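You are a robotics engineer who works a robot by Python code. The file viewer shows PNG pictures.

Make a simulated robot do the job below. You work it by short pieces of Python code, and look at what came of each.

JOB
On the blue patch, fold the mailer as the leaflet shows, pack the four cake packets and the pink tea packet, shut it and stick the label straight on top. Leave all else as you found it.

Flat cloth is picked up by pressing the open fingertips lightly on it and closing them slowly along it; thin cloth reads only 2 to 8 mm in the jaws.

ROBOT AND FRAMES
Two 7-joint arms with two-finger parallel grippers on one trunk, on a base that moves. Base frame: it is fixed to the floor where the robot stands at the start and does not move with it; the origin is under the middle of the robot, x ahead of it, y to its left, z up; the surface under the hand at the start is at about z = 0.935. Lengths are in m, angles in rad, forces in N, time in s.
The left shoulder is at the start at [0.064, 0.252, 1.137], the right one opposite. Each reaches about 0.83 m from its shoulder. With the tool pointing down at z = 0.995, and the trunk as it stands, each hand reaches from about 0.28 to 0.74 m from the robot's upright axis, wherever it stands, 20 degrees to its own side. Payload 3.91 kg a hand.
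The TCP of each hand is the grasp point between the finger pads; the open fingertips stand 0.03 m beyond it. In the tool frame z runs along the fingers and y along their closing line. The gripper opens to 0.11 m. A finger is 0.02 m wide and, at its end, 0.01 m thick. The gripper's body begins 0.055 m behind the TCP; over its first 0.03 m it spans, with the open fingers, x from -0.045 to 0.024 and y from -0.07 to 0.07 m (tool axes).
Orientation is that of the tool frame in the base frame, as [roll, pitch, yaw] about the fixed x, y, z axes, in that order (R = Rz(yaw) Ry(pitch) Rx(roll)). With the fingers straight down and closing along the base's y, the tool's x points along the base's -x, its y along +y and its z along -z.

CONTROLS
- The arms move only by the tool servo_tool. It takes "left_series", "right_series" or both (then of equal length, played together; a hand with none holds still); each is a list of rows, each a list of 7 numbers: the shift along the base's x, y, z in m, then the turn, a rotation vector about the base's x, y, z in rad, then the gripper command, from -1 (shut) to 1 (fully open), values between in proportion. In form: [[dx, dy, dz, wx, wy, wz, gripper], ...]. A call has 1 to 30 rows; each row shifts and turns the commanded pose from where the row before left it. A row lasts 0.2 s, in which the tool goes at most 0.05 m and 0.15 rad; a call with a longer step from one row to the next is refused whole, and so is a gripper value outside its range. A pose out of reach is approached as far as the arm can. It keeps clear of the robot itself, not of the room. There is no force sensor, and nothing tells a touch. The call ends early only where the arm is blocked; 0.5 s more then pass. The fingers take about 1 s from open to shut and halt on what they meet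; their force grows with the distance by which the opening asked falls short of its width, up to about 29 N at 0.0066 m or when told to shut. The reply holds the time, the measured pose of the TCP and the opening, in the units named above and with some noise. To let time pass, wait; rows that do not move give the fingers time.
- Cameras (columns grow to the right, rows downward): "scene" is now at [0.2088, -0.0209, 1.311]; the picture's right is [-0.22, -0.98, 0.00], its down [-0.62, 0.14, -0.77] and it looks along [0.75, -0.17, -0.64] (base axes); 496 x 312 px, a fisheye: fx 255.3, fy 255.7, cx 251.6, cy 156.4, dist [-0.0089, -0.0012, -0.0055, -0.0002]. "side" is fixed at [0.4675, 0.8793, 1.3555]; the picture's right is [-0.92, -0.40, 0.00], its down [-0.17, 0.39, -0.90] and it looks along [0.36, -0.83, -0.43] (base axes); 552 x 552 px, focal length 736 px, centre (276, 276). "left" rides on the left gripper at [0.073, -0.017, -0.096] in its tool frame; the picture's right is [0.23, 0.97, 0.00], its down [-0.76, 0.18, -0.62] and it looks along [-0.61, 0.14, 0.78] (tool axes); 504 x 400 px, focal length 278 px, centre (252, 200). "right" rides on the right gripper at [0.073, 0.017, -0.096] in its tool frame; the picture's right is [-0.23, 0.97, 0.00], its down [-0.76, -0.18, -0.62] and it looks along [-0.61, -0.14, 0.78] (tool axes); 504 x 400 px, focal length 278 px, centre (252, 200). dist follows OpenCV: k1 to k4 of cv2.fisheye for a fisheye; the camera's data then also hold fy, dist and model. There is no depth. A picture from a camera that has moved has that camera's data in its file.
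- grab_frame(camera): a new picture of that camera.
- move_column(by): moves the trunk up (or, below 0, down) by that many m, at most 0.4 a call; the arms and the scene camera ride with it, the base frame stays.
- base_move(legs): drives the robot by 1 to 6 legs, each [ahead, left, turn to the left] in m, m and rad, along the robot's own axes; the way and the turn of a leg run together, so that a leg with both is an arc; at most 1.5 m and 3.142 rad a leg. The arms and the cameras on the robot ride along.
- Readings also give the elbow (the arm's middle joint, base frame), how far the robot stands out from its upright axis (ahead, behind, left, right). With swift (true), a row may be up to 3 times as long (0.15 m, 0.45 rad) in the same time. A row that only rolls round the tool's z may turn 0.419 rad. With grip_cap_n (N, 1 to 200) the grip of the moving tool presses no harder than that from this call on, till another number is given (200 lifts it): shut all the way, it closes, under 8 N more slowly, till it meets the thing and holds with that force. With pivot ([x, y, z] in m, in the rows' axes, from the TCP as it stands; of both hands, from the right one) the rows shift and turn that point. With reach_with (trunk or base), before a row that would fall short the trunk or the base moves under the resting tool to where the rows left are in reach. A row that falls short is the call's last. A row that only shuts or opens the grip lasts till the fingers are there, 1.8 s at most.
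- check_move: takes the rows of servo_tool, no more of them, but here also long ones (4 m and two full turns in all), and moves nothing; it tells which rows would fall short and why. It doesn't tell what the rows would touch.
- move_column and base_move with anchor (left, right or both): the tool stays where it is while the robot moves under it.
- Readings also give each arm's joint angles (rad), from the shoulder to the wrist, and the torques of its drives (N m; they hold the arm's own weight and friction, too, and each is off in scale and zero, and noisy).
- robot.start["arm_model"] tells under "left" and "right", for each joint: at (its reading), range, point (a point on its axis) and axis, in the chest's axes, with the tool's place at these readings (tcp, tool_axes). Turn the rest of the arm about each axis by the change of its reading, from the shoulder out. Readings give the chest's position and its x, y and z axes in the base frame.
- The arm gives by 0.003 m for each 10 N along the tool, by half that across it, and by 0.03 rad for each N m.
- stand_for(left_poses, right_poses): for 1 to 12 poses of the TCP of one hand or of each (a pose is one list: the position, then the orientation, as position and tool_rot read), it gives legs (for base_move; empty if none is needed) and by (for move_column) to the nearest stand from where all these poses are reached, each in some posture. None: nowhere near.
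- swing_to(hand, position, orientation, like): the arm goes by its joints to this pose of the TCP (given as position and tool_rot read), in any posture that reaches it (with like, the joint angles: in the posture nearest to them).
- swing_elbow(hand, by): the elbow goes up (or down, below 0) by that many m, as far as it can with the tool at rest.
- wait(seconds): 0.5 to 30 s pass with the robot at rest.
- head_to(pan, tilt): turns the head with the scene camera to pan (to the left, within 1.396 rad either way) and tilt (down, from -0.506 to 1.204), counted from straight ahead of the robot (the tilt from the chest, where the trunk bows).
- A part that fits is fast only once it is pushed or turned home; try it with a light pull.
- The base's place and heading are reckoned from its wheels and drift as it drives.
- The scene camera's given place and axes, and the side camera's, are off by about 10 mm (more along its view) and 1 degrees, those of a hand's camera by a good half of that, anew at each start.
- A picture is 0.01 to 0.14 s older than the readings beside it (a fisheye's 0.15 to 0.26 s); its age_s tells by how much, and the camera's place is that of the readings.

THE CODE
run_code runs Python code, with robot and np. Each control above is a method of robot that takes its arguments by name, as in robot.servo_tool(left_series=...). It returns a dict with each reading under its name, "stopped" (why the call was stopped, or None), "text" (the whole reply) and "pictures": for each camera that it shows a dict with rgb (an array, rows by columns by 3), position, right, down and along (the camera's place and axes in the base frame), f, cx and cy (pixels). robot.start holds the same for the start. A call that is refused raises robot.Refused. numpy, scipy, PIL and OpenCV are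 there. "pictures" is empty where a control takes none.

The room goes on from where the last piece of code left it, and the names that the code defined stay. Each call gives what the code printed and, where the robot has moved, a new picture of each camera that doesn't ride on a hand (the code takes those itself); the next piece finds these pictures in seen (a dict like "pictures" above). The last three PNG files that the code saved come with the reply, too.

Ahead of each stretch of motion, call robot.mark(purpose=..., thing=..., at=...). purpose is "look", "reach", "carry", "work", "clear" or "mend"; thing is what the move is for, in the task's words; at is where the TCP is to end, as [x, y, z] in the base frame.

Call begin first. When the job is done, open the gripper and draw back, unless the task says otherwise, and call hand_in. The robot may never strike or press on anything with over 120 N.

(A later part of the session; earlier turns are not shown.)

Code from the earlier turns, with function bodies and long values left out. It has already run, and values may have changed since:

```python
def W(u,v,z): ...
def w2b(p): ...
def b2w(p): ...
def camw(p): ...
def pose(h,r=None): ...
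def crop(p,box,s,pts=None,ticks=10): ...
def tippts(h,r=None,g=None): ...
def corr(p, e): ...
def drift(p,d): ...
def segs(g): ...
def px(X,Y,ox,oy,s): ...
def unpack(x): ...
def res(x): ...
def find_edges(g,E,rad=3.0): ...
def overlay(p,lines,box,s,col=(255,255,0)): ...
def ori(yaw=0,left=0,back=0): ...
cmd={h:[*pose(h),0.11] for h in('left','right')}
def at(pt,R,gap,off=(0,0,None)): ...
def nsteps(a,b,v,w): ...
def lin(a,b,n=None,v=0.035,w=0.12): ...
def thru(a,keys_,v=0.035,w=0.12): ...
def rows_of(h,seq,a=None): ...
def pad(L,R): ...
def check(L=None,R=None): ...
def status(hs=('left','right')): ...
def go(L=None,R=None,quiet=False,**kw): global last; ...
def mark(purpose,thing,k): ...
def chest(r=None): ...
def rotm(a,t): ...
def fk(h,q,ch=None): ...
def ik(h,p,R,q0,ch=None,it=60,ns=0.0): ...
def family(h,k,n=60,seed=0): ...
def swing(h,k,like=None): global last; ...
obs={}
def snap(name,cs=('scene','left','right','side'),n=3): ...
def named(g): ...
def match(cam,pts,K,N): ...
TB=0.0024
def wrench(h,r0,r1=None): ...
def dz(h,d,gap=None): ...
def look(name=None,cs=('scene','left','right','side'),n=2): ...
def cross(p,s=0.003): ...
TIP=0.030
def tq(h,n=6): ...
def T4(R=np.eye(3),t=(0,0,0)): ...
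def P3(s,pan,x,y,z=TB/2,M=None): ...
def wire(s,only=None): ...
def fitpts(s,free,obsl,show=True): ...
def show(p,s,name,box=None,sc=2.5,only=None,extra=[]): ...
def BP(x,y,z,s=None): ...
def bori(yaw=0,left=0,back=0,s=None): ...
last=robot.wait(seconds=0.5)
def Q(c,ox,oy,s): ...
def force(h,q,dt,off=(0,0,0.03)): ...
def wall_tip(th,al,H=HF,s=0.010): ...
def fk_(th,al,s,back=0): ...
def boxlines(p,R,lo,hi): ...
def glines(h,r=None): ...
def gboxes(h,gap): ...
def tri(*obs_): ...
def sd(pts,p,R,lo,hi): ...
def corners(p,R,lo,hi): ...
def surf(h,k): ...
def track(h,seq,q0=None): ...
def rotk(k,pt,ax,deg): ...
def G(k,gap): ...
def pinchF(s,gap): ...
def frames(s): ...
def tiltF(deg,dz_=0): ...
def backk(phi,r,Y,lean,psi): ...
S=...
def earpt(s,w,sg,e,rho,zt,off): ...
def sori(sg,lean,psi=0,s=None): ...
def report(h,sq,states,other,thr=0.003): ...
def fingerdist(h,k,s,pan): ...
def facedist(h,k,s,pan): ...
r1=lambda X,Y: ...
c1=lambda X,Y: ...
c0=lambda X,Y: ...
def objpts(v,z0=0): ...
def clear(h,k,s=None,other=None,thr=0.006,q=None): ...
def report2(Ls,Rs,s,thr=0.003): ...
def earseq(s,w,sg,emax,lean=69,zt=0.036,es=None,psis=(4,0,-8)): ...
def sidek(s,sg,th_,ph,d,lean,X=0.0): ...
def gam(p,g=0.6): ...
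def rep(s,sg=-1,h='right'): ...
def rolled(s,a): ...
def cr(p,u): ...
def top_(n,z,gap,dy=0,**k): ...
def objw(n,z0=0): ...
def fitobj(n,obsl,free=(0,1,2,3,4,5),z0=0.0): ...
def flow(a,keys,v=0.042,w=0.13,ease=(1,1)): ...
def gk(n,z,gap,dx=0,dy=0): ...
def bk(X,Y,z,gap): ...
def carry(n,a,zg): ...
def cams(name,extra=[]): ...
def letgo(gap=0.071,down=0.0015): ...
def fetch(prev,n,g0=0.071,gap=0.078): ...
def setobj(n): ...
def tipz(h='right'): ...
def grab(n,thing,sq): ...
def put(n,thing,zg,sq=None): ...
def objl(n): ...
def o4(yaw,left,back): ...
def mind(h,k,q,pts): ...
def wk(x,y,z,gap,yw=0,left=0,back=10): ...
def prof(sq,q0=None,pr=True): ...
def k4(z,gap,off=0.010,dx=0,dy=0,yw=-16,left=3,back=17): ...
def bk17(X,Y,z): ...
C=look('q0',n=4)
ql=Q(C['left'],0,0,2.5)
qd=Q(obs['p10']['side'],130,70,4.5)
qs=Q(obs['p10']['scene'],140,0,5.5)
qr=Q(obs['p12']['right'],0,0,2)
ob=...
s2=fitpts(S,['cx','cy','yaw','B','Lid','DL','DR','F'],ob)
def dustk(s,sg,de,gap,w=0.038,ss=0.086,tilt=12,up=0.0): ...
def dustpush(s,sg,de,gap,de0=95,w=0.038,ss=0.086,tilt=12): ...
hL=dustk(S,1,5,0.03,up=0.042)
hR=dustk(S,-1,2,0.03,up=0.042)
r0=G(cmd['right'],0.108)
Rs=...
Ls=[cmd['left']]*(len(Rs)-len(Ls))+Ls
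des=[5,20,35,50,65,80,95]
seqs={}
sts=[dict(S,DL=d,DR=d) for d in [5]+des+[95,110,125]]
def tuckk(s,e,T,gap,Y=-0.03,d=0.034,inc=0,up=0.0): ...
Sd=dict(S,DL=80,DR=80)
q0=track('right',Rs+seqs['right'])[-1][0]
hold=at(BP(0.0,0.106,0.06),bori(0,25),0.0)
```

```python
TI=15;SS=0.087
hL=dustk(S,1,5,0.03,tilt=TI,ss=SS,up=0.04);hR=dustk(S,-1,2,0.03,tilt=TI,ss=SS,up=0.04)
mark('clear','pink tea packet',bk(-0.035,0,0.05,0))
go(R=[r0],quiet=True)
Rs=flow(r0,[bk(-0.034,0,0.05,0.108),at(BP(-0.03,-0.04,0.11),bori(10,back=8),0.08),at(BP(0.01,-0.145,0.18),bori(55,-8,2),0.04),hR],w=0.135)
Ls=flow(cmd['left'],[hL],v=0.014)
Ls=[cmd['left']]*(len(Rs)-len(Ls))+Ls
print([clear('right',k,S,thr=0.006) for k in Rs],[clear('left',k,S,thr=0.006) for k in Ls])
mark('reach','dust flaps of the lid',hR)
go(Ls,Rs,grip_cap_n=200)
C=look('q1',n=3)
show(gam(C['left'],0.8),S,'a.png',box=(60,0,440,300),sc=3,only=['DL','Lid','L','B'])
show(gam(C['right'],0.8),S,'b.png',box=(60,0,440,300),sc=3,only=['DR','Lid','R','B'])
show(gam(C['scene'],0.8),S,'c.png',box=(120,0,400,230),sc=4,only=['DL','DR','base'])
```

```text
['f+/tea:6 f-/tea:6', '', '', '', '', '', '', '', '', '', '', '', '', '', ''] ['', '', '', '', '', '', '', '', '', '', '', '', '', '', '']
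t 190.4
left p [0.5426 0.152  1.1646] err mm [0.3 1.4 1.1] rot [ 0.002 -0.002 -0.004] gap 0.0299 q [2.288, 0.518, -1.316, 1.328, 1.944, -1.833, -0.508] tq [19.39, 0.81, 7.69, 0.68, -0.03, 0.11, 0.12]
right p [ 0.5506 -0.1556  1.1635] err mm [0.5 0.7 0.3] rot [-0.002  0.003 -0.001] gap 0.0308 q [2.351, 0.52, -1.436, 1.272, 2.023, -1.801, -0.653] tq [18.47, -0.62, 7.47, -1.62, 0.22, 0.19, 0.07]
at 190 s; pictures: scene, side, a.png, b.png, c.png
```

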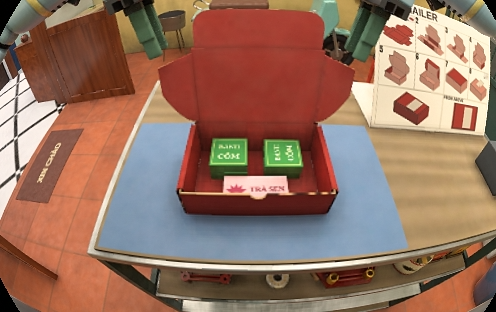

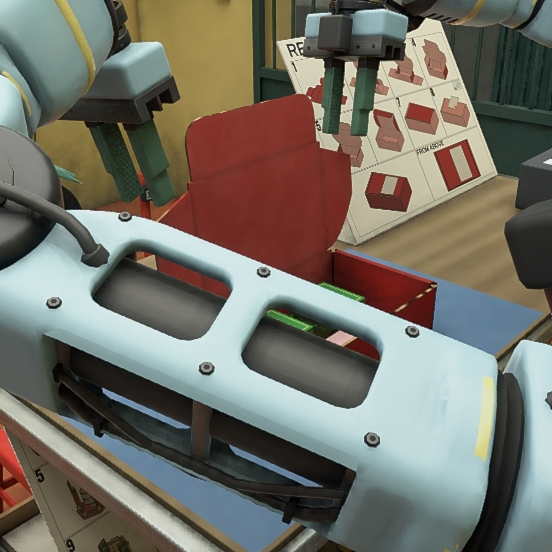

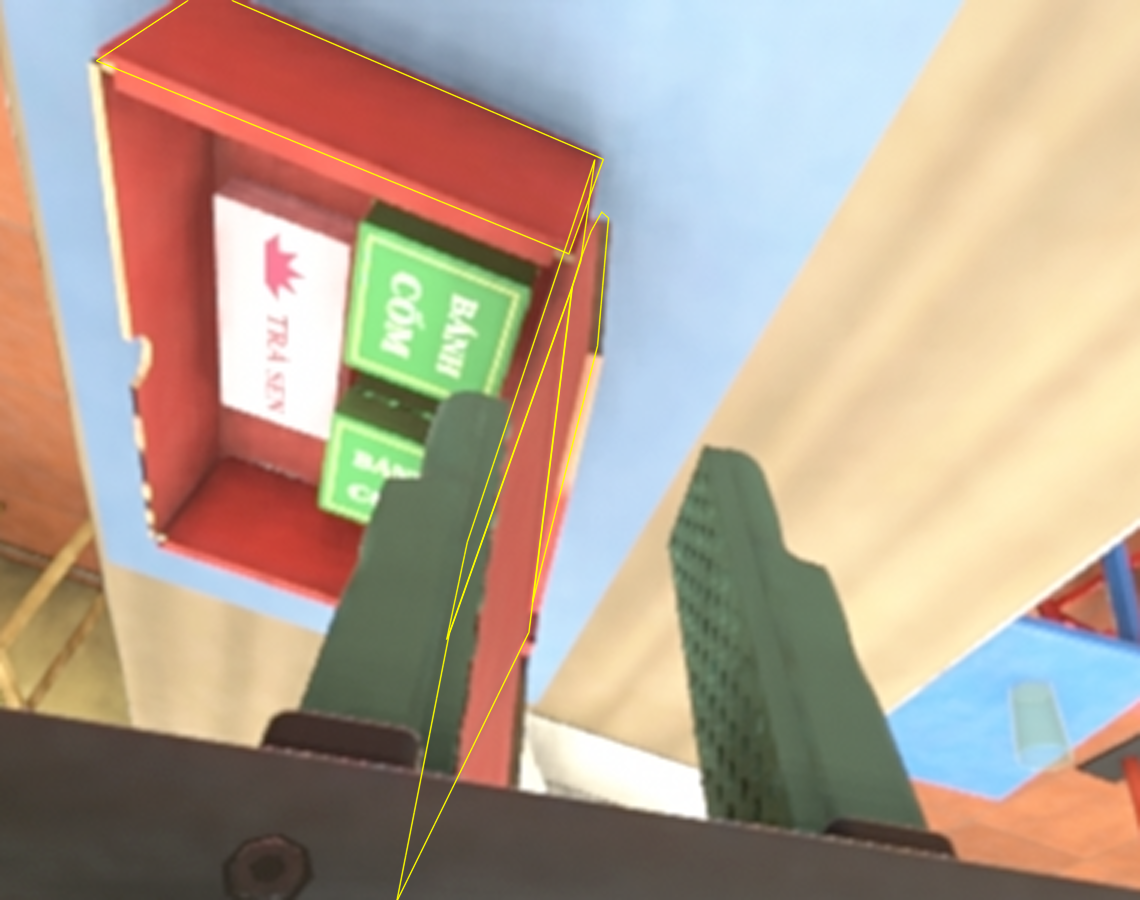

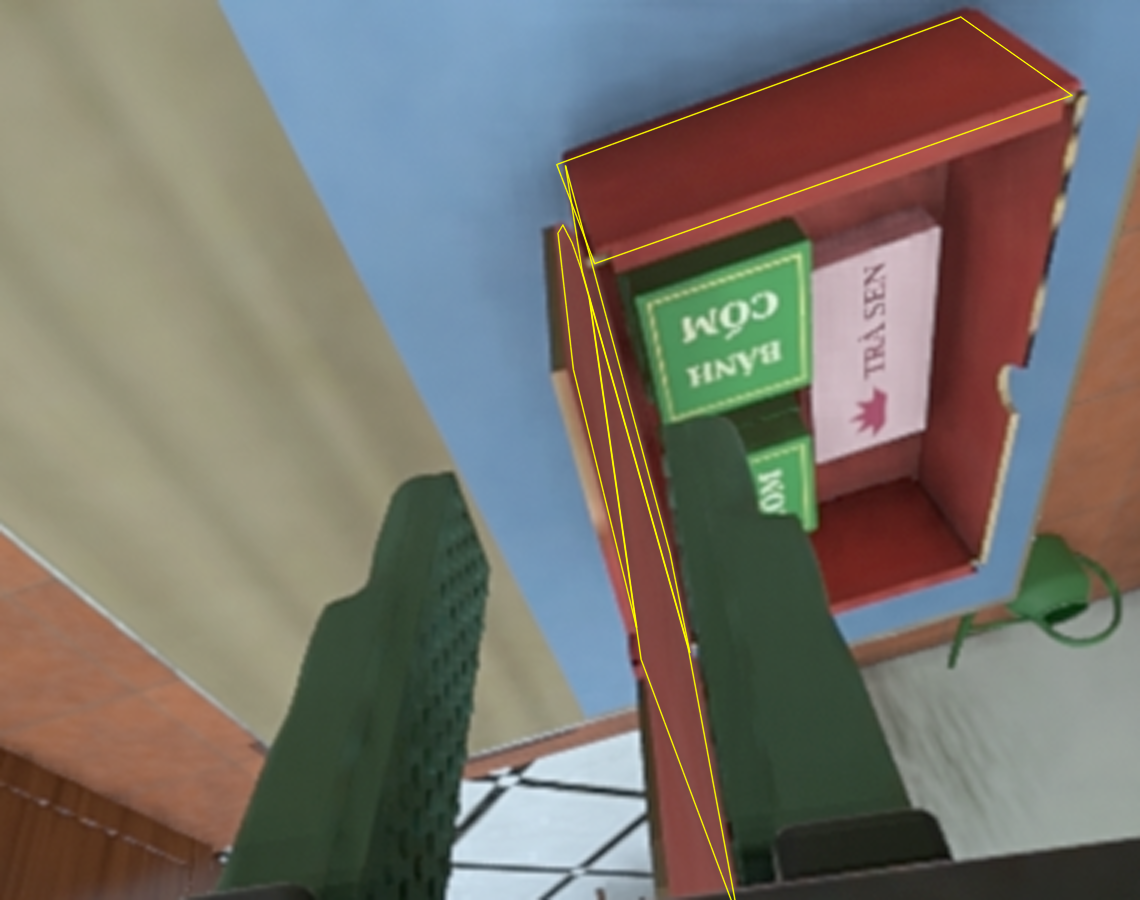

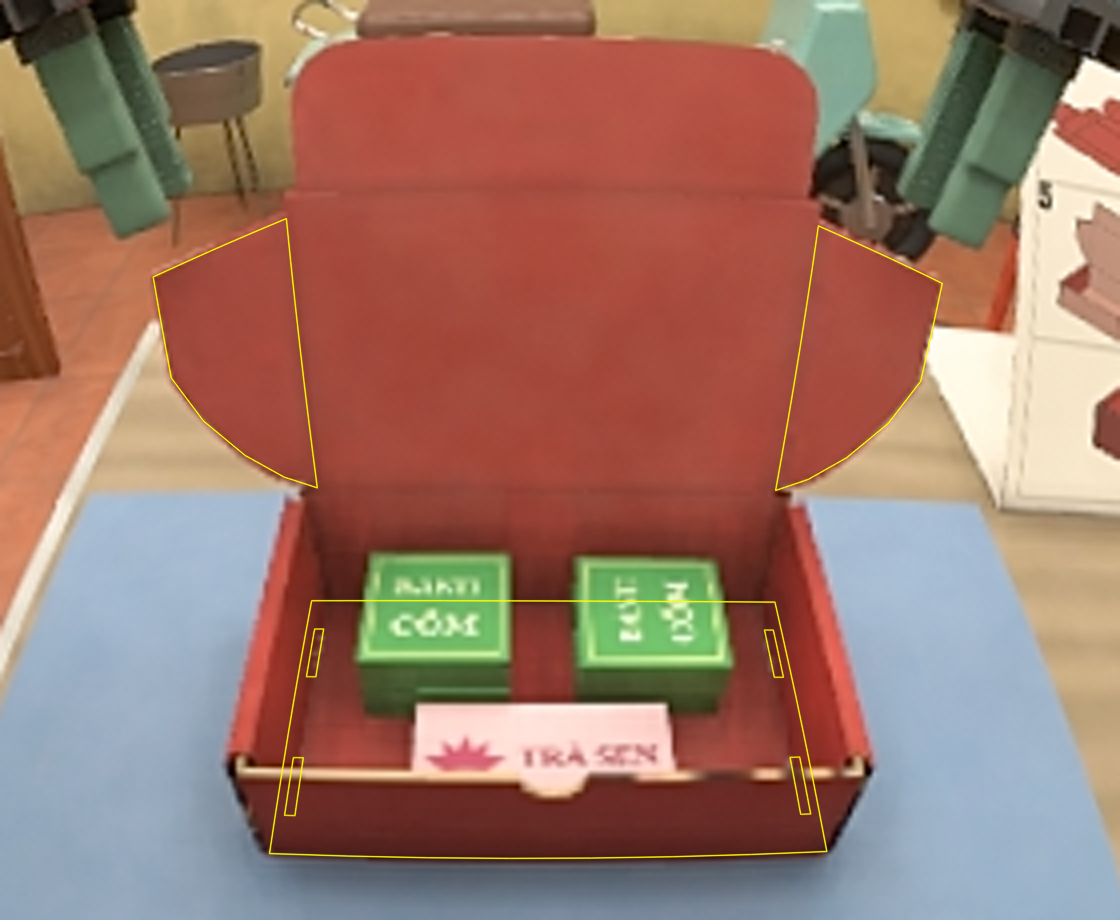

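```python
ql=Q(C['left'],60,0,3);qr=Q(C['right'],60,0,3)
ob=[ql('DL',(0.233,0.151,0),594,354),ql('Lid',(0.259,0.0975,0),527,651),ql('base',(0.068,0.1092,-0.001),601,157),ql('F',(-0.13,0.1055,0),96,65),ql('F',(-0.13,-0.1055,0),153,538),ql('F',(-0.13,0.011,0),128,338),
 qr('DR',(0.233,-0.151,0),560,372),qr('Lid',(0.259,-0.0975,0),638,672),qr('base',(0.068,-0.1092,-0.001),565,155),qr('base',(-0.068,-0.1092,-0.001),972,9),qr('F',(-0.13,-0.1055,0),1081,95),qr('F',(-0.13,0.1055,0),984,563),qr('F',(-0.13,-0.011,0),1027,366),
 qd('Lid',(0.259,0.0975,0),261,513),qd('Lid',(0.259,-0.0975,0),852,323)]
s2=fitpts(S,['cx','cy','yaw','Lid','DL','DR','F'],ob)
S.update({k:s2[k] for k in ['cx','cy','yaw','Lid','DL','DR','F']});S['yaw']=(S['yaw']+0.9)/2
des=[20,35,50,65,80,95];GP=0.019
seqs={}
for sg,h,d0 in((1,'left',S['DL']),(-1,'right',S['DR'])):
    seqs[h]=[dustk(S,sg,d0,0.03,tilt=TI,ss=SS)]+[dustk(S,sg,d,0.0024,tilt=TI,ss=SS) for d in des]+[dustpush(S,sg,d,GP,tilt=TI,ss=SS) for d in (95,110,126)]
sts=[dict(S,DL=d,DR=d) for d in [3]+des+[95,110,126]]
for h,o in(('left','right'),('right','left')):
    tr=track(h,seqs[h])
    for k,ko,s,(q_,e) in list(zip(seqs[h],seqs[o],sts,tr))[-4:]:
        print(h,s['DL'],np.round(k[0]+k[1]@[0,0,TIP]-BP(0,0,0),3),np.round(q_,2),'%.3f'%e if e>1e-3 else '',clear(h,k,s,other=ko,q=q_,thr=0.008))
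check(seqs['left'],seqs['right'])
```

```text
{'cx': 0.4565, 'cy': -0.0047, 'yaw': 0.4404, 'Lid': -1.4464, 'DL': 7.0843, 'DR': -0.7805, 'F': 88.1463} [0.2, -1.2, 2.8, -5.0, 0.2, -1.6, -1.3, -1.3, -0.5, 0.6, -0.5, 0.5, -0.2, -2.4, -0.0, -5.7, -1.2, -1.8, -1.1, -1.7, -0.1, 0.1, -1.7, 0.3, -1.9, 0.8, 0.7, 0.3, 0.4, 0.1]
left 95 [0.046 0.095 0.157] [ 2.44  0.43 -1.56  1.65  1.82 -1.7   1.34]  f+/DL:-0 f-/DL:0
left 95 [0.047 0.086 0.157] [ 2.44  0.4  -1.56  1.63  1.82 -1.7   1.34]  f+/DL:-0
left 110 [0.048 0.079 0.157] [ 2.44  0.38 -1.56  1.62  1.82 -1.7   1.35]  f+/DL:0
left 126 [0.052 0.072 0.156] [ 2.44  0.36 -1.56  1.59  1.82 -1.69  1.34]  f+/DL:1 f-/DL:4 body/hand:16
right 95 [ 0.048 -0.094  0.157] [ 2.54  0.45 -1.69  1.66  1.9  -1.6   1.27]  f+/DR:-0 f-/DR:-0
right 95 [ 0.049 -0.085  0.157] [ 2.54  0.43 -1.69  1.65  1.9  -1.6   1.27]  f-/DR:-0
right 110 [ 0.05  -0.078  0.157] [ 2.54  0.41 -1.69  1.63  1.9  -1.6   1.28]  f-/DR:0
right 126 [ 0.053 -0.071  0.156] [ 2.54  0.38 -1.69  1.61  1.9  -1.6   1.28]  f+/DR:4 f-/DR:0 body/hand:16
CHECK: every row is in reach
at 190 s; pictures: scene, side
```

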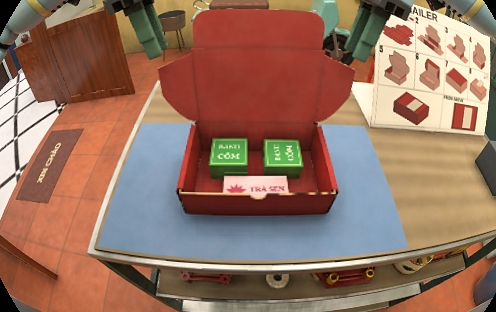

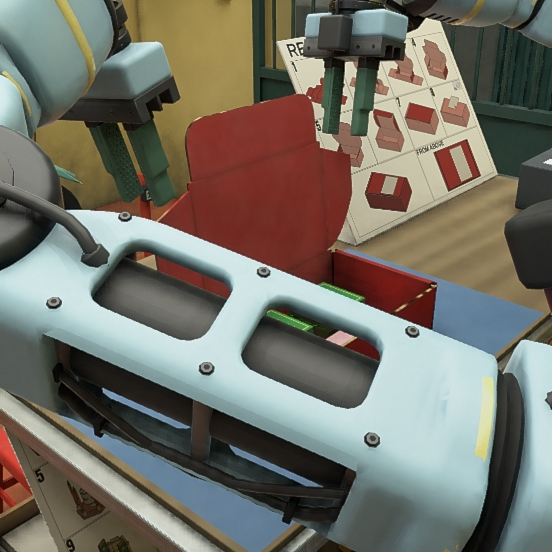

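```python
S['cx']=0.457
kL=dustk(S,1,6,0.026,tilt=TI,ss=SS);kR=dustk(S,-1,0,0.026,tilt=TI,ss=SS)
mark('reach','dust flaps of the lid',kR)
go(lin(cmd['left'],kL,2)+[G(kL,0.0)],lin(cmd['right'],kR,2)+[G(kR,0.0)])
if last['left_finger_gap']>0.0012 and last['right_finger_gap']>0.0012:
    u=np.r_[0.04,np.linspace(0.12,0.96,11),1.0]
    La=[dustk(S,1,6+89*t,0.0,tilt=TI,ss=SS) for t in u];Ra=[dustk(S,-1,95*t,0.0,tilt=TI,ss=SS) for t in u]
    mark('work','dust flaps of the lid',Ra[-1])
    go(La,Ra)
    C=look('q2',n=2);s=dict(S,DL=95,DR=95)
    show(gam(C['left'],0.8),s,'a.png',box=(60,0,440,300),sc=2.5,only=['DL','Lid','L','B'])
    show(gam(C['right'],0.8),s,'b.png',box=(60,0,440,300),sc=2.5,only=['DR','Lid','R','B'])
    show(gam(C['scene'],0.8),s,'c.png',box=(120,0,400,230),sc=4,only=['DL','DR','base'])
```

```text
t 191.6
left p [0.5384 0.1389 1.1248] err mm [-0.5 -0.4 -0.2] rot [ 0.001 -0.002  0.003] gap 0.0022 q [2.217, 0.538, -1.342, 1.415, 1.922, -1.754, -0.457] tq [19.33, 1.28, 7.93, 0.83, 0.06, 0.01, 0.16]
right p [ 0.5469 -0.1462  1.1251] err mm [-0.1  0.7  0.8] rot [0.001 0.004 0.002] gap 0.0021 q [2.295, 0.536, -1.482, 1.344, 2.025, -1.721, -0.667] tq [18.2, -0.16, 7.94, -1.53, 0.11, 0.28, 0.06]
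t 194.6
left p [0.5022 0.0893 1.1312] err mm [ 3.1 -0.   0.9] rot [ 0.003 -0.003 -0.005] gap 0.0018 q [2.452, 0.424, -1.567, 1.641, 1.826, -1.696, 1.321] tq [19.66, 2.27, 8.72, -1.13, -0.44, -0.23, 0.18]
right p [ 0.5011 -0.0967  1.1305] err mm [-0.1  1.   0.2] rot [-0.001 -0.003  0.003] gap 0.0019 q [2.569, 0.443, -1.723, 1.656, 1.922, -1.585, 1.253] tq [15.68, 0.9, 7.51, -3.28, -0.17, 0.0, 0.1]
at 195 s; pictures: scene, side, a.png, b.png, c.png
```

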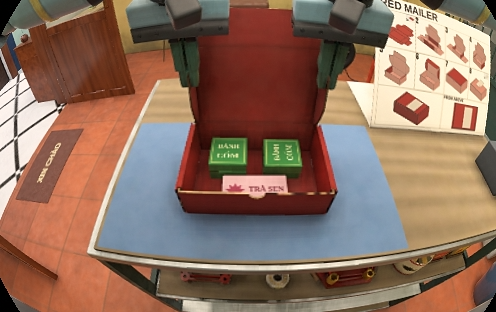

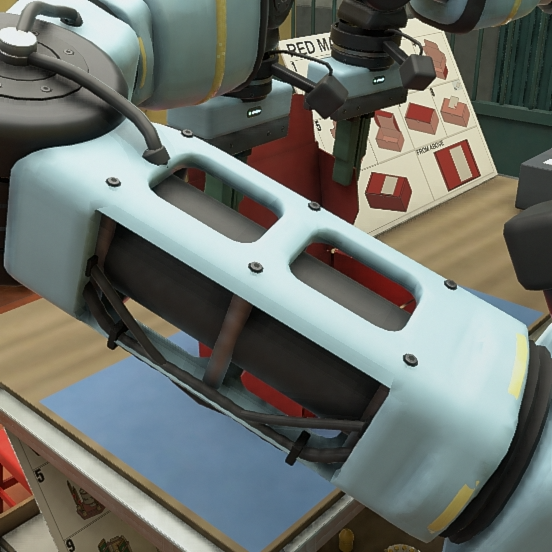

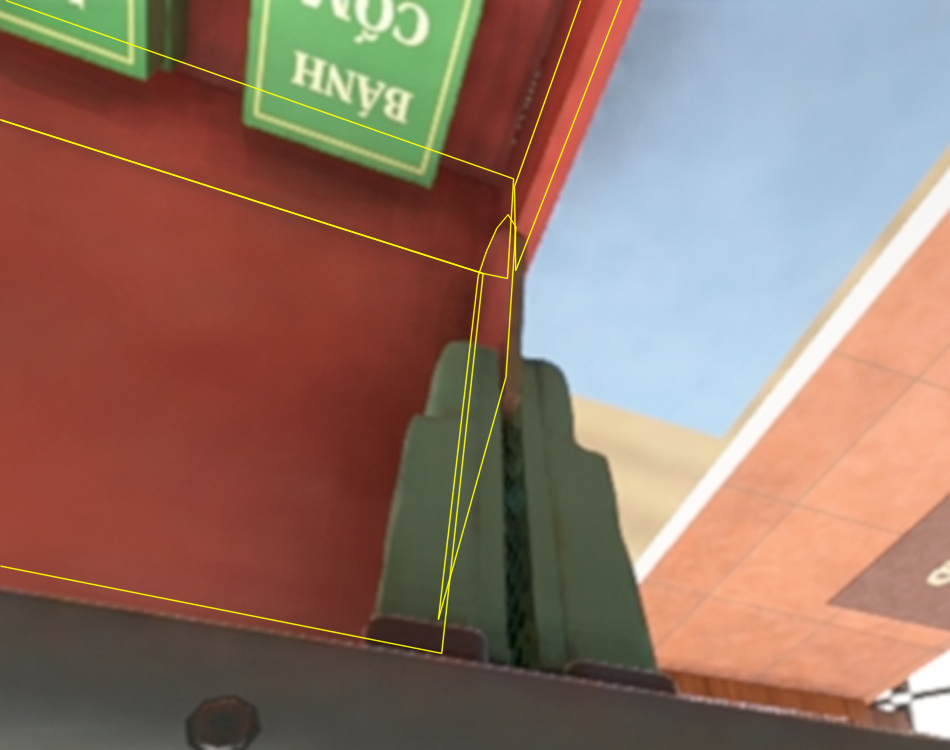

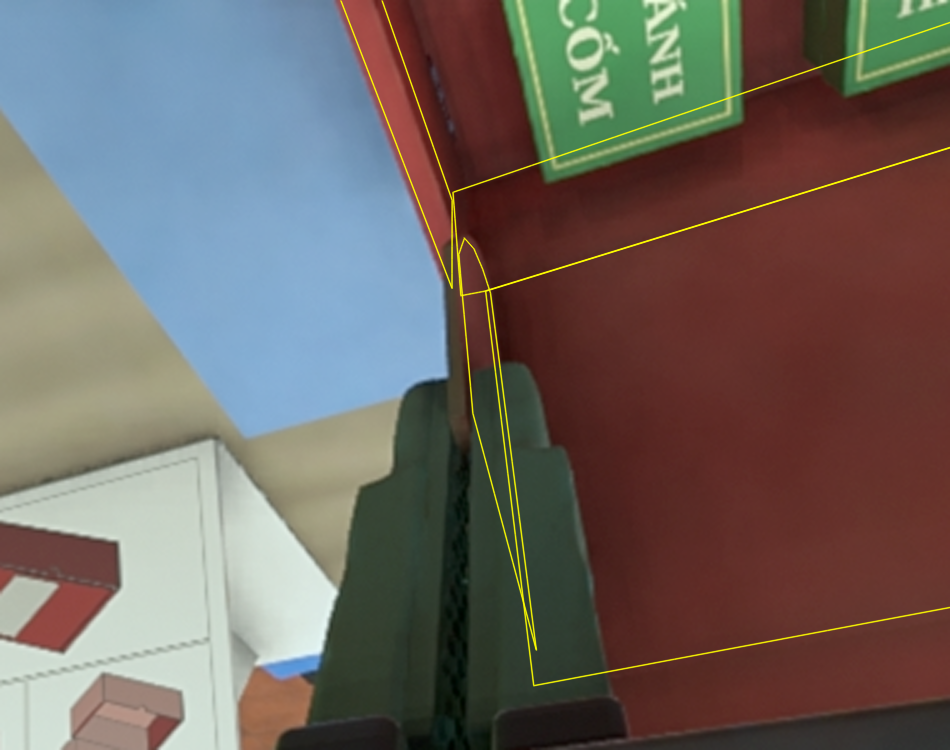

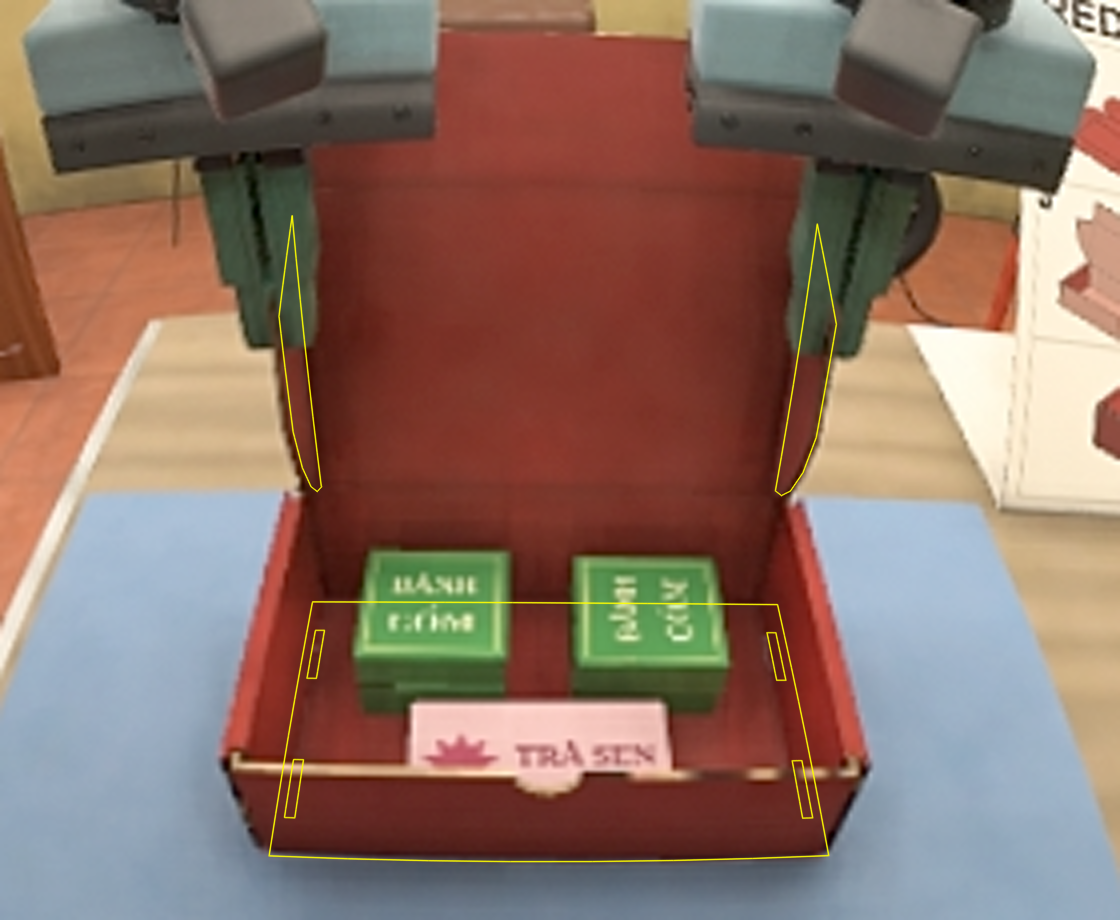

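```python
S['cy']=-0.0038
La=[G(cmd['left'],GP)]+[dustpush(S,1,d,GP,tilt=TI,ss=SS) for d in (95,108,120,127)]
Ra=[G(cmd['right'],GP)]+[dustpush(S,-1,d,GP,tilt=TI,ss=SS) for d in (95,108,120,127)]
mark('work','dust flaps of the lid',Ra[-1])
go(La,Ra)
C=look('q3',n=2);s=dict(S,DL=127,DR=127)
show(gam(C['left'],0.7),s,'a.png',box=(60,0,440,300),sc=2.5,only=['DL','Lid'])
show(gam(C['right'],0.7),s,'b.png',box=(60,0,440,300),sc=2.5,only=['DR','Lid'])
show(gam(C['scene'],0.7),s,'c.png',box=(120,0,400,230),sc=4,only=['DL','DR','base'])
```

```text
t 196.2
left p [0.5047 0.0688 1.1323] err mm [-0.2  1.4  2.8] rot [ 0.006 -0.003  0.001] gap 0.0193 q [2.447, 0.358, -1.564, 1.581, 1.82, -1.7, 1.332] tq [17.61, 0.67, 7.78, -0.57, -0.26, 0.73, 0.15]
right p [ 0.5064 -0.0738  1.1303] err mm [-0.2 -0.   0.8] rot [-0.004 -0.003 -0.005] gap 0.0195 q [2.555, 0.372, -1.716, 1.595, 1.916, -1.588, 1.274] tq [15.23, -0.96, 7.99, -3.5, 0.14, 0.88, -0.02]
at 196 s; pictures: scene, side, a.png, b.png, c.png
```

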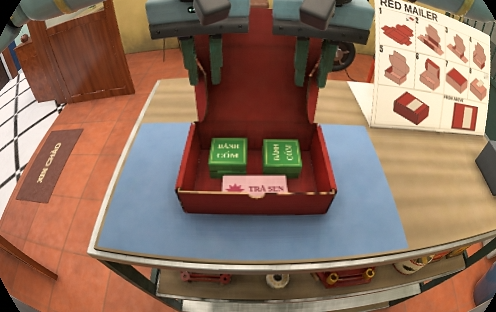

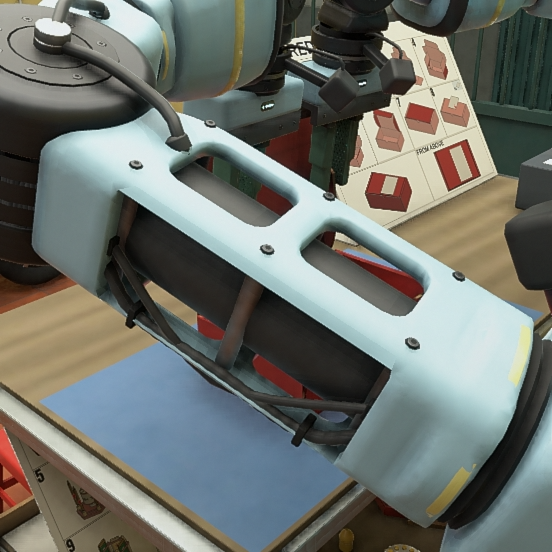

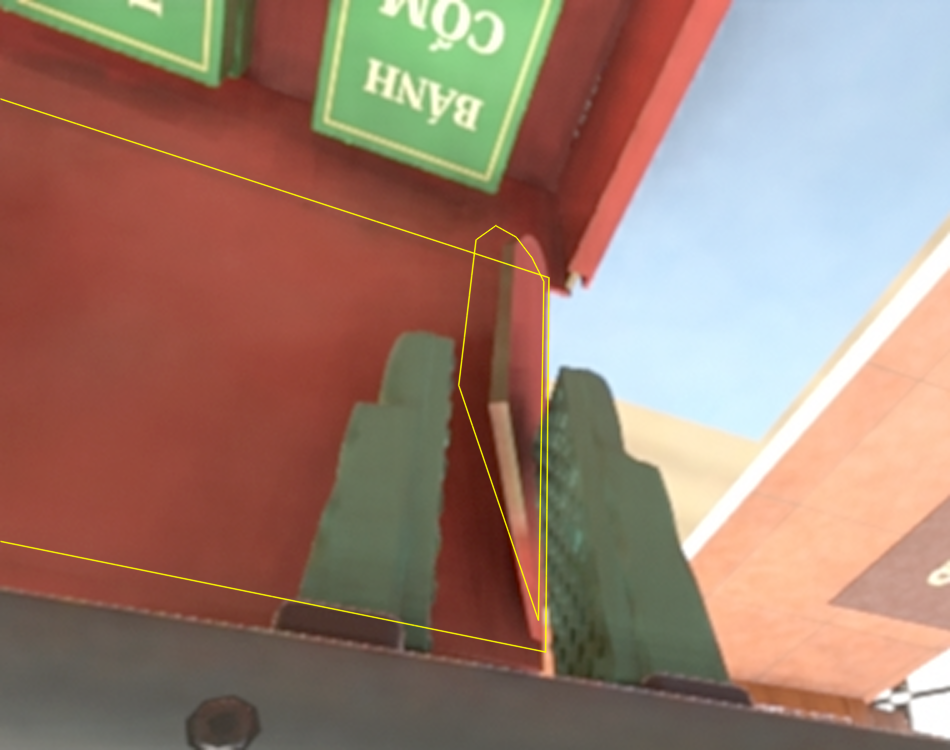

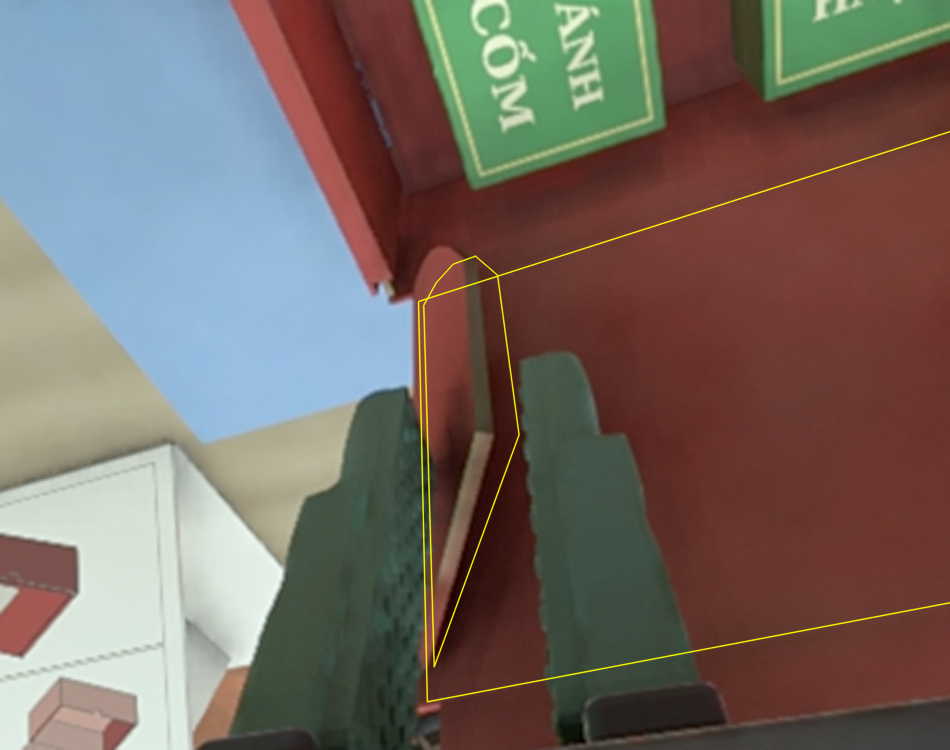

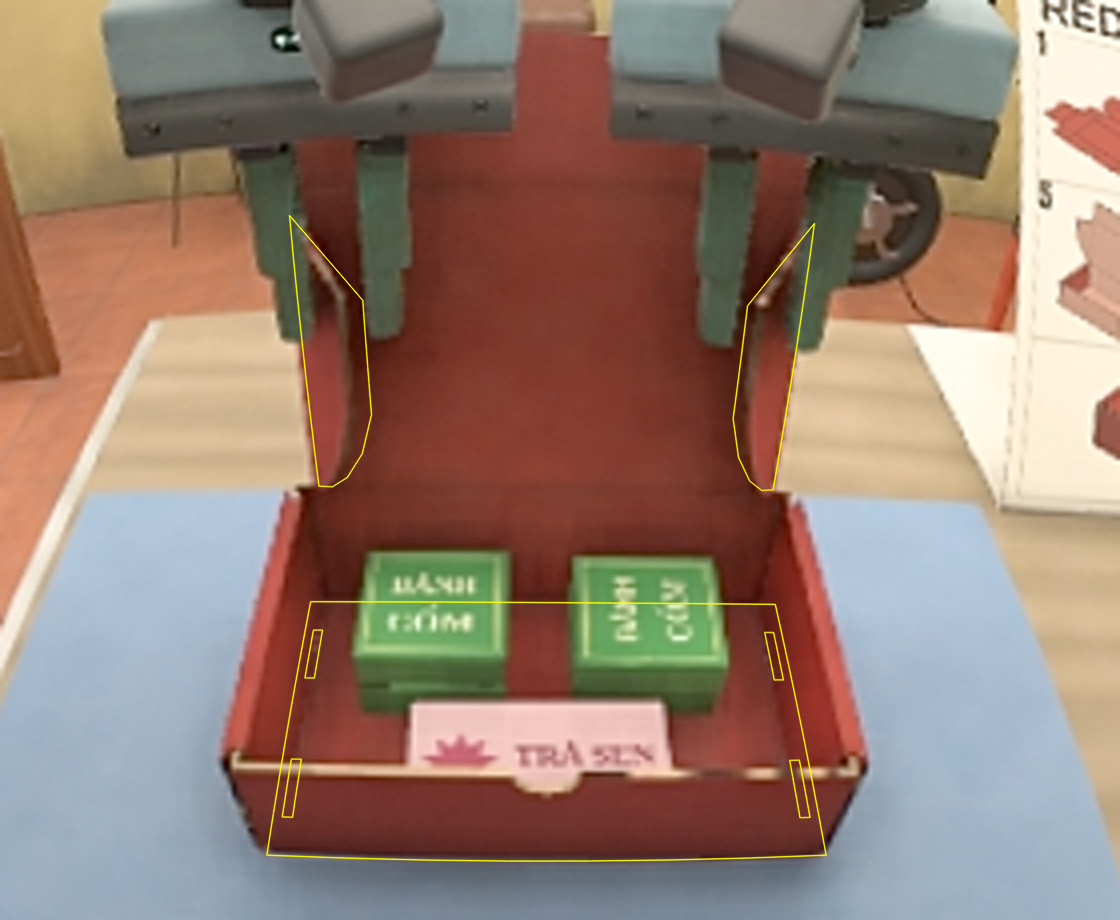

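```python
ql=Q(C['left'],60,0,2.5);qr=Q(C['right'],60,0,2.5);qs=Q(C['scene'],120,0,4)
ob=[ql('DL',(0.233,0.151,0),498,403),ql('DL',(0.251,0.0985,0),540,638),ql('L',(0.068,0.1735,-TB/2),590,283),ql('B',(0.13,0.1055,0),567,293),ql('base',(0.0653,0.1008,TB/2),556,190),
 qr('DR',(0.233,-0.151,0),483,433),qr('DR',(0.251,-0.0985,0),430,688),qr('R',(0.068,-0.1735,-TB/2),372,291),qr('B',(0.13,-0.1055,0),392,301),qr('base',(0.0653,-0.1008,TB/2),404,193),
 qs('DL',(0.233,0.151,0),340,296),qs('DR',(0.233,-0.151,0),762,303)]
s2=fitpts(s,['cx','cy','yaw','B','Lid','DL','DR'],ob)
```

```text
{'cx': 0.4563, 'cy': -0.0015, 'yaw': -0.7944, 'B': 83.2638, 'Lid': -2.2169, 'DL': 120.0814, 'DR': 119.9841} [0.0, 0.1, -3.0, -3.6, -1.3, 0.6, 0.3, -0.1, -0.2, -2.0, 0.2, 0.4, 0.2, -9.8, 0.8, 0.5, 0.8, 0.1, 1.2, -1.9, 0.0, 0.1, 0.6, 1.1]
at 196 s; pictures: none, as the robot has not moved
```

```python
Yb=BP(0,1,0)-BP(0,0,0);Xb=BP(1,0,0)-BP(0,0,0)
l0,r0=cmd['left'],cmd['right']
l1=[l0[0]-Yb*0.002+Xb*0.002,l0[1],0.015];r1=[r0[0]+Yb*0.002+Xb*0.002,r0[1],0.015]
def relk(sg):
    k=dustk(S,sg,95,0.034,tilt=TI,ss=SS);k[0]=k[0]+Yb*sg*0.012+Xb*0.002;return k
l2,r2=relk(1),relk(-1)
mark('work','dust flaps of the lid',r1)
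go([l1,l1],[r1,r1],quiet=True)
Cm=look('q4',['left','right'],n=1)
mark('clear','dust flaps of the lid',r2)
go(lin(l1,l2,3),lin(r1,r2,3))
C=look('q5',n=2);s=dict(S,DL=80,DR=80)
show(gam(C['left'],0.7),s,'a.png',box=(60,0,440,300),sc=2.5,only=['DL','Lid','L2'])
show(gam(C['right'],0.7),s,'b.png',box=(60,0,440,300),sc=2.5,only=['DR','Lid','R2'])
show(gam(C['scene'],0.7),s,'c.png',box=(120,0,400,230),sc=4,only=['DL','DR','base'])
```

```text
t 197.8
left p [0.5006 0.1044 1.1302] err mm [-0.3  2.2 -0.1] rot [ 0.004 -0.002 -0.005] gap 0.0336 q [2.454, 0.461, -1.573, 1.662, 1.826, -1.695, 1.304] tq [18.07, 0.56, 7.95, -1.33, -0.28, -0.03, 0.15]
right p [ 0.5027 -0.1076  1.1307] err mm [-0.6  1.1  0.4] rot [-0.002 -0.002 -0.001] gap 0.0336 q [2.566, 0.468, -1.726, 1.656, 1.916, -1.593, 1.236] tq [15.77, 0.25, 7.49, -3.48, -0.18, 0.02, 0.03]
at 198 s; pictures: scene, side, a.png, b.png, c.png
```

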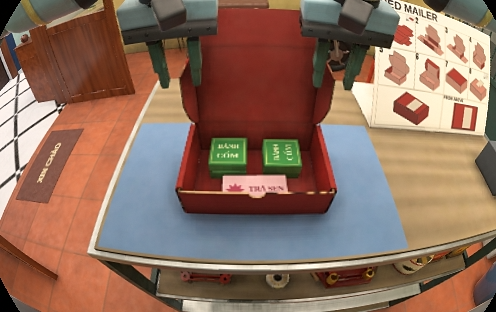

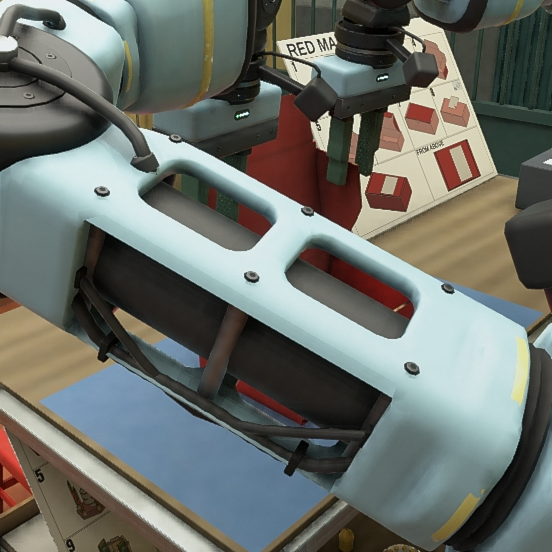

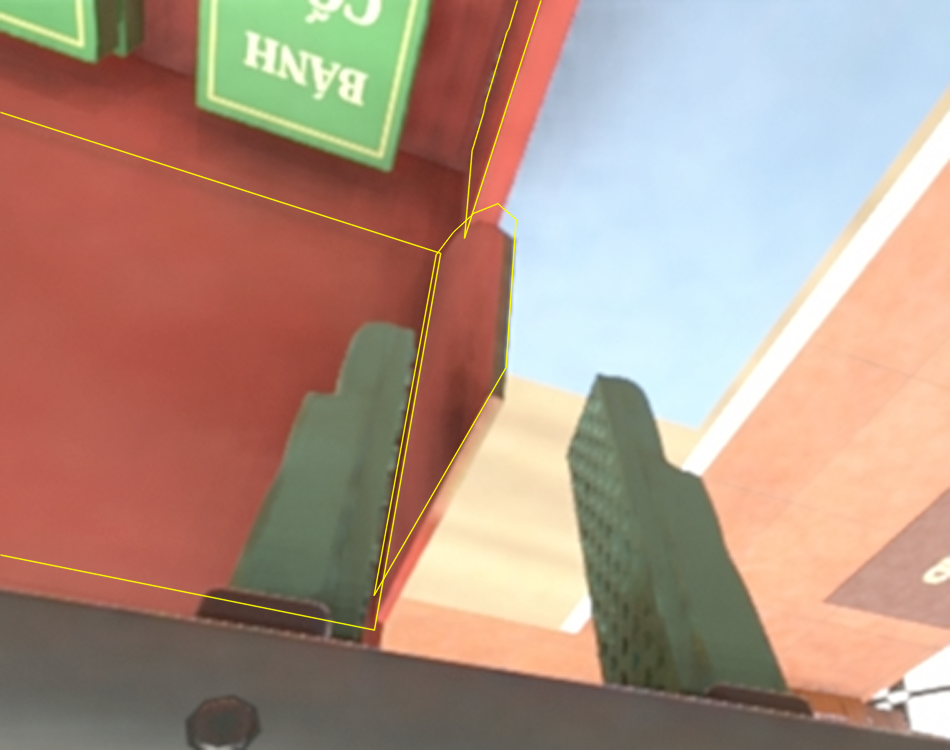

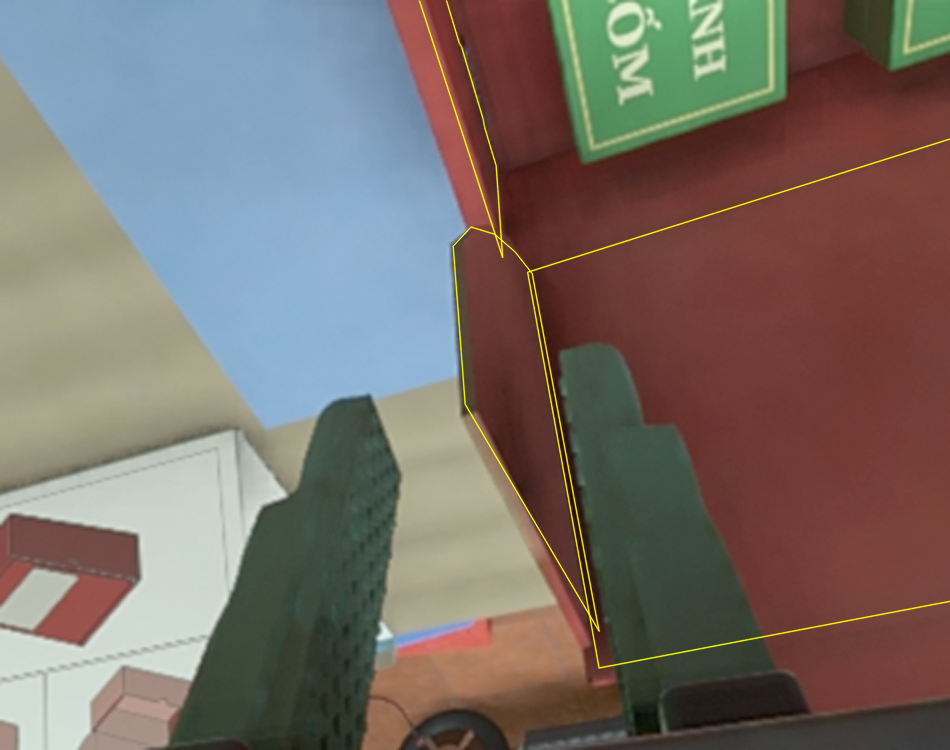

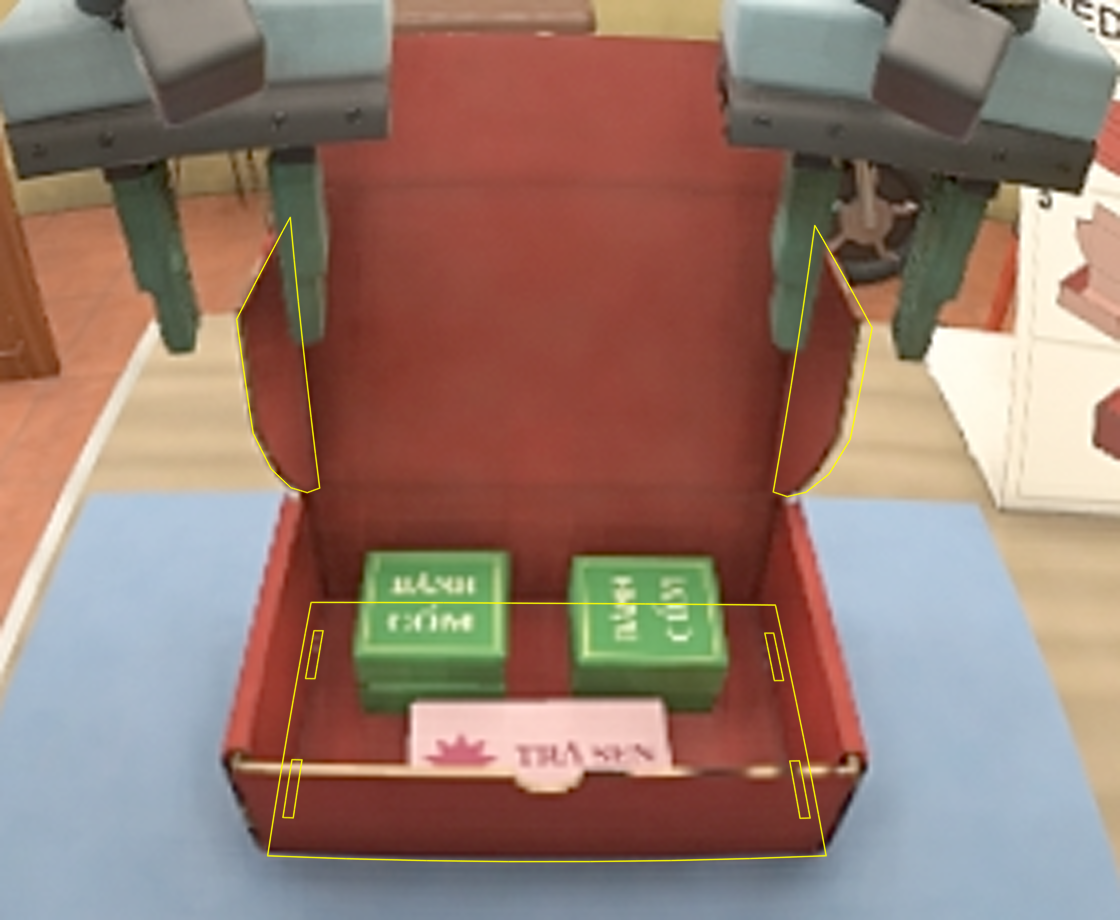

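```python
S.update(DL=83,DR=83,cy=-0.003,yaw=0.1,cx=0.4575,B=83.5,Lid=-1.5)
Yb=BP(0,1,0)-BP(0,0,0);Xb=BP(1,0,0)-BP(0,0,0)
l0,r0=cmd['left'],cmd['right']
def upk(k,d,gap=None): return [k[0]-k[1][:,2]*d,k[1],k[2] if gap is None else gap]
BS=at(BP(0.0835,0.088,0.02),sori(1,54,10),0.0)
BSh=at(BP(0.098,0.115,0.034),sori(1,54,10),0.0)
Ls=flow(l0,[upk(l0,0.032),at(BP(0.065,0.16,0.17),sori(1,14,2),0.02),at(BP(0.095,0.165,0.09),sori(1,40,8),0.0),BSh],w=0.13)
e0=180-S['B']-S['Lid'];YT=0.035
hT,_=tuckk(S,e0,0,0.03,YT,inc=30,up=0.042)
Rs=flow(r0,[upk(r0,0.035),at(BP(0.055,-0.095,0.235),bori(30,-8,3),0.03),at(BP(0.085,-0.035,0.272),bori(70,-22,-3),0.03),hT],w=0.13)
Lq,Rq=pad(Ls,Rs);print(len(Ls),len(Rs))
for h,A_s,B_s in(('left',Lq,Rq),('right',Rq,Lq)):
    for k,o,(q_,e) in zip(A_s,B_s,track(h,A_s)):
        print(h,np.round(k[0]+k[1]@[0,0,TIP]-BP(0,0,0),3),np.round(q_,2),'%.3f'%e if e>1e-3 else '',clear(h,k,S,other=o,q=q_,thr=0.008))
print(clear('left',BS,S,thr=0.012))
ks=[tuckk(S,e0+0.05*T,T,0.0024,YT,inc=30) for T in (0,20,40,60,75,88,97)]
for (k,s),(q_,e) in zip(ks,track('right',Rs+[k for k,s in ks])[len(Rs):]):
    P_=fk('right',q_)[2]
    print(s['T'],np.round(q_,2),'%.3f'%e if e>1e-3 else '','wrist',np.round(P_[5],2),'elbow',np.round(P_[3],2),clear('right',k,s,other=BS,q=q_,thr=0.008))
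check(Lq+[BS]*7,Rq+[k for k,s in ks])
```

```text
10 16
left [0.044 0.105 0.183] [ 2.49  0.44 -1.55  1.62  1.86 -1.74  1.29]  
left [0.047 0.117 0.186] [ 2.46  0.5  -1.52  1.61  1.9  -1.72  1.21]  
left [0.057 0.148 0.178] [ 2.4   0.61 -1.48  1.58  1.94 -1.69  1.05]  
left [0.067 0.161 0.166] [ 2.33  0.66 -1.45  1.54  1.98 -1.65  0.92]  
left [0.078 0.163 0.148] [ 2.25  0.71 -1.42  1.52  2.02 -1.57  0.82]  
left [0.087 0.165 0.123] [ 2.15  0.75 -1.39  1.5   2.06 -1.49  0.71]  
left [0.094 0.165 0.096] [ 2.05  0.78 -1.36  1.47  2.12 -1.42  0.58]  
left [0.097 0.153 0.068] [ 1.94  0.78 -1.33  1.45  2.18 -1.34  0.47]  
left [0.098 0.128 0.045] [ 1.86  0.75 -1.32  1.43  2.23 -1.27  0.41]  
left [0.098 0.115 0.034] [ 1.81  0.72 -1.31  1.42  2.25 -1.24  0.37]  
left [0.098 0.115 0.034] [ 1.81  0.72 -1.31  1.42  2.25 -1.24  0.37]  
left [0.098 0.115 0.034] [ 1.81  0.72 -1.31  1.42  2.25 -1.24  0.37]  
left [0.098 0.115 0.034] [ 1.81  0.72 -1.31  1.42  2.25 -1.24  0.37]  
left [0.098 0.115 0.034] [ 1.81  0.72 -1.31  1.42  2.25 -1.24  0.37]  
left [0.098 0.115 0.034] [ 1.81  0.72 -1.31  1.42  2.25 -1.24  0.37]  
left [0.098 0.115 0.034] [ 1.81  0.72 -1.31  1.42  2.25 -1.24  0.37]  
right [ 0.046 -0.106  0.18 ] [ 2.6   0.46 -1.71  1.63  1.95 -1.63  1.22]  
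right [ 0.045 -0.105  0.201] [ 2.61  0.46 -1.67  1.59  1.97 -1.66  1.13]  
right [ 0.047 -0.103  0.212] [ 2.6   0.46 -1.64  1.56  1.99 -1.67  0.99]  
right [ 0.049 -0.101  0.22 ] [ 2.59  0.46 -1.61  1.52  2.   -1.69  0.86]  
right [ 0.051 -0.099  0.226] [ 2.58  0.46 -1.58  1.49  2.02 -1.7   0.72]  
right [ 0.054 -0.096  0.233] [ 2.56  0.45 -1.56  1.44  2.03 -1.72  0.58]  
right [ 0.057 -0.092  0.24 ] [ 2.55  0.44 -1.53  1.41  2.04 -1.72  0.46]  
right [ 0.061 -0.085  0.248] [ 2.53  0.43 -1.5   1.37  2.05 -1.72  0.33]  
right [ 0.066 -0.076  0.256] [ 2.52  0.41 -1.46  1.31  2.06 -1.73  0.2 ]  
right [ 0.071 -0.065  0.263] [ 2.5   0.38 -1.43  1.25  2.07 -1.73  0.07]  
right [ 0.077 -0.053  0.269] [ 2.48  0.34 -1.41  1.17  2.08 -1.74 -0.06]  
right [ 0.083 -0.04   0.272] [ 2.47  0.29 -1.38  1.1   2.09 -1.75 -0.2 ]  
right [ 0.088 -0.026  0.271] [ 2.44  0.26 -1.36  1.04  2.09 -1.74 -0.33]  
right [ 0.094 -0.008  0.268] [ 2.41  0.22 -1.33  0.98  2.1  -1.72 -0.45]  
right [0.099 0.007 0.264] [ 2.39  0.18 -1.31  0.93  2.1  -1.71 -0.55]  
right [0.101 0.014 0.262] [ 2.38  0.16 -1.3   0.9   2.1  -1.7  -0.59]  
f+/table:12 f+/B:4 f+/BL:5 f+/L:8 f-/B:2 f-/BL:4 f-/L:8 f-/L2:11 F+/B:9 F+/BL:9 F+/L:9 F-/B:2 F-/BL:2 F-/L:7 F-/L2:11
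0 [ 2.32  0.17 -1.32  1.01  2.08 -1.61 -0.55]  wrist [ 0.58 -0.08  1.36] elbow [ 0.38 -0.28  1.24] f+/T:-0 f-/T:-0 F+/T:-0 F-/T:0
20 [ 2.35  0.33 -1.36  1.41  1.88 -1.36 -0.46]  wrist [ 0.51 -0.08  1.36] elbow [ 0.37 -0.33  1.24] f+/T:-0 f-/T:0 F+/T:-0 F-/T:0
40 [ 2.4   0.44 -1.43  1.74  1.59 -1.16 -0.31]  wrist [ 0.44 -0.08  1.33] elbow [ 0.35 -0.36  1.25] f+/T:-0 f-/T:-0 F+/T:0 F-/T:-0
60 [ 2.43  0.5  -1.54  2.01  1.16 -1.05 -0.08]  wrist [ 0.39 -0.08  1.28] elbow [ 0.35 -0.38  1.26] f+/T:0 f-/T:-0 F+/T:0 F-/T:-0
75 [ 2.4   0.51 -1.62  2.16  0.76 -1.07  0.1 ]  wrist [ 0.36 -0.08  1.24] elbow [ 0.35 -0.39  1.25] f+/T:-0 f-/T:0 F+/T:-0 F-/T:0
88 [ 2.34  0.5  -1.69  2.25  0.41 -1.15  0.19]  wrist [ 0.34 -0.08  1.19] elbow [ 0.36 -0.38  1.23] f+/T:0 f-/T:-0 F+/T:0 F-/T:-0
97 [ 2.28  0.49 -1.74  2.27  0.16 -1.21  0.21]  wrist [ 0.34 -0.08  1.16] elbow [ 0.36 -0.38  1.21] f+/T:-0 f-/T:-0 F+/T:-0 F-/T:0
CHECK: every row is in reach
at 198 s; pictures: scene, side
```

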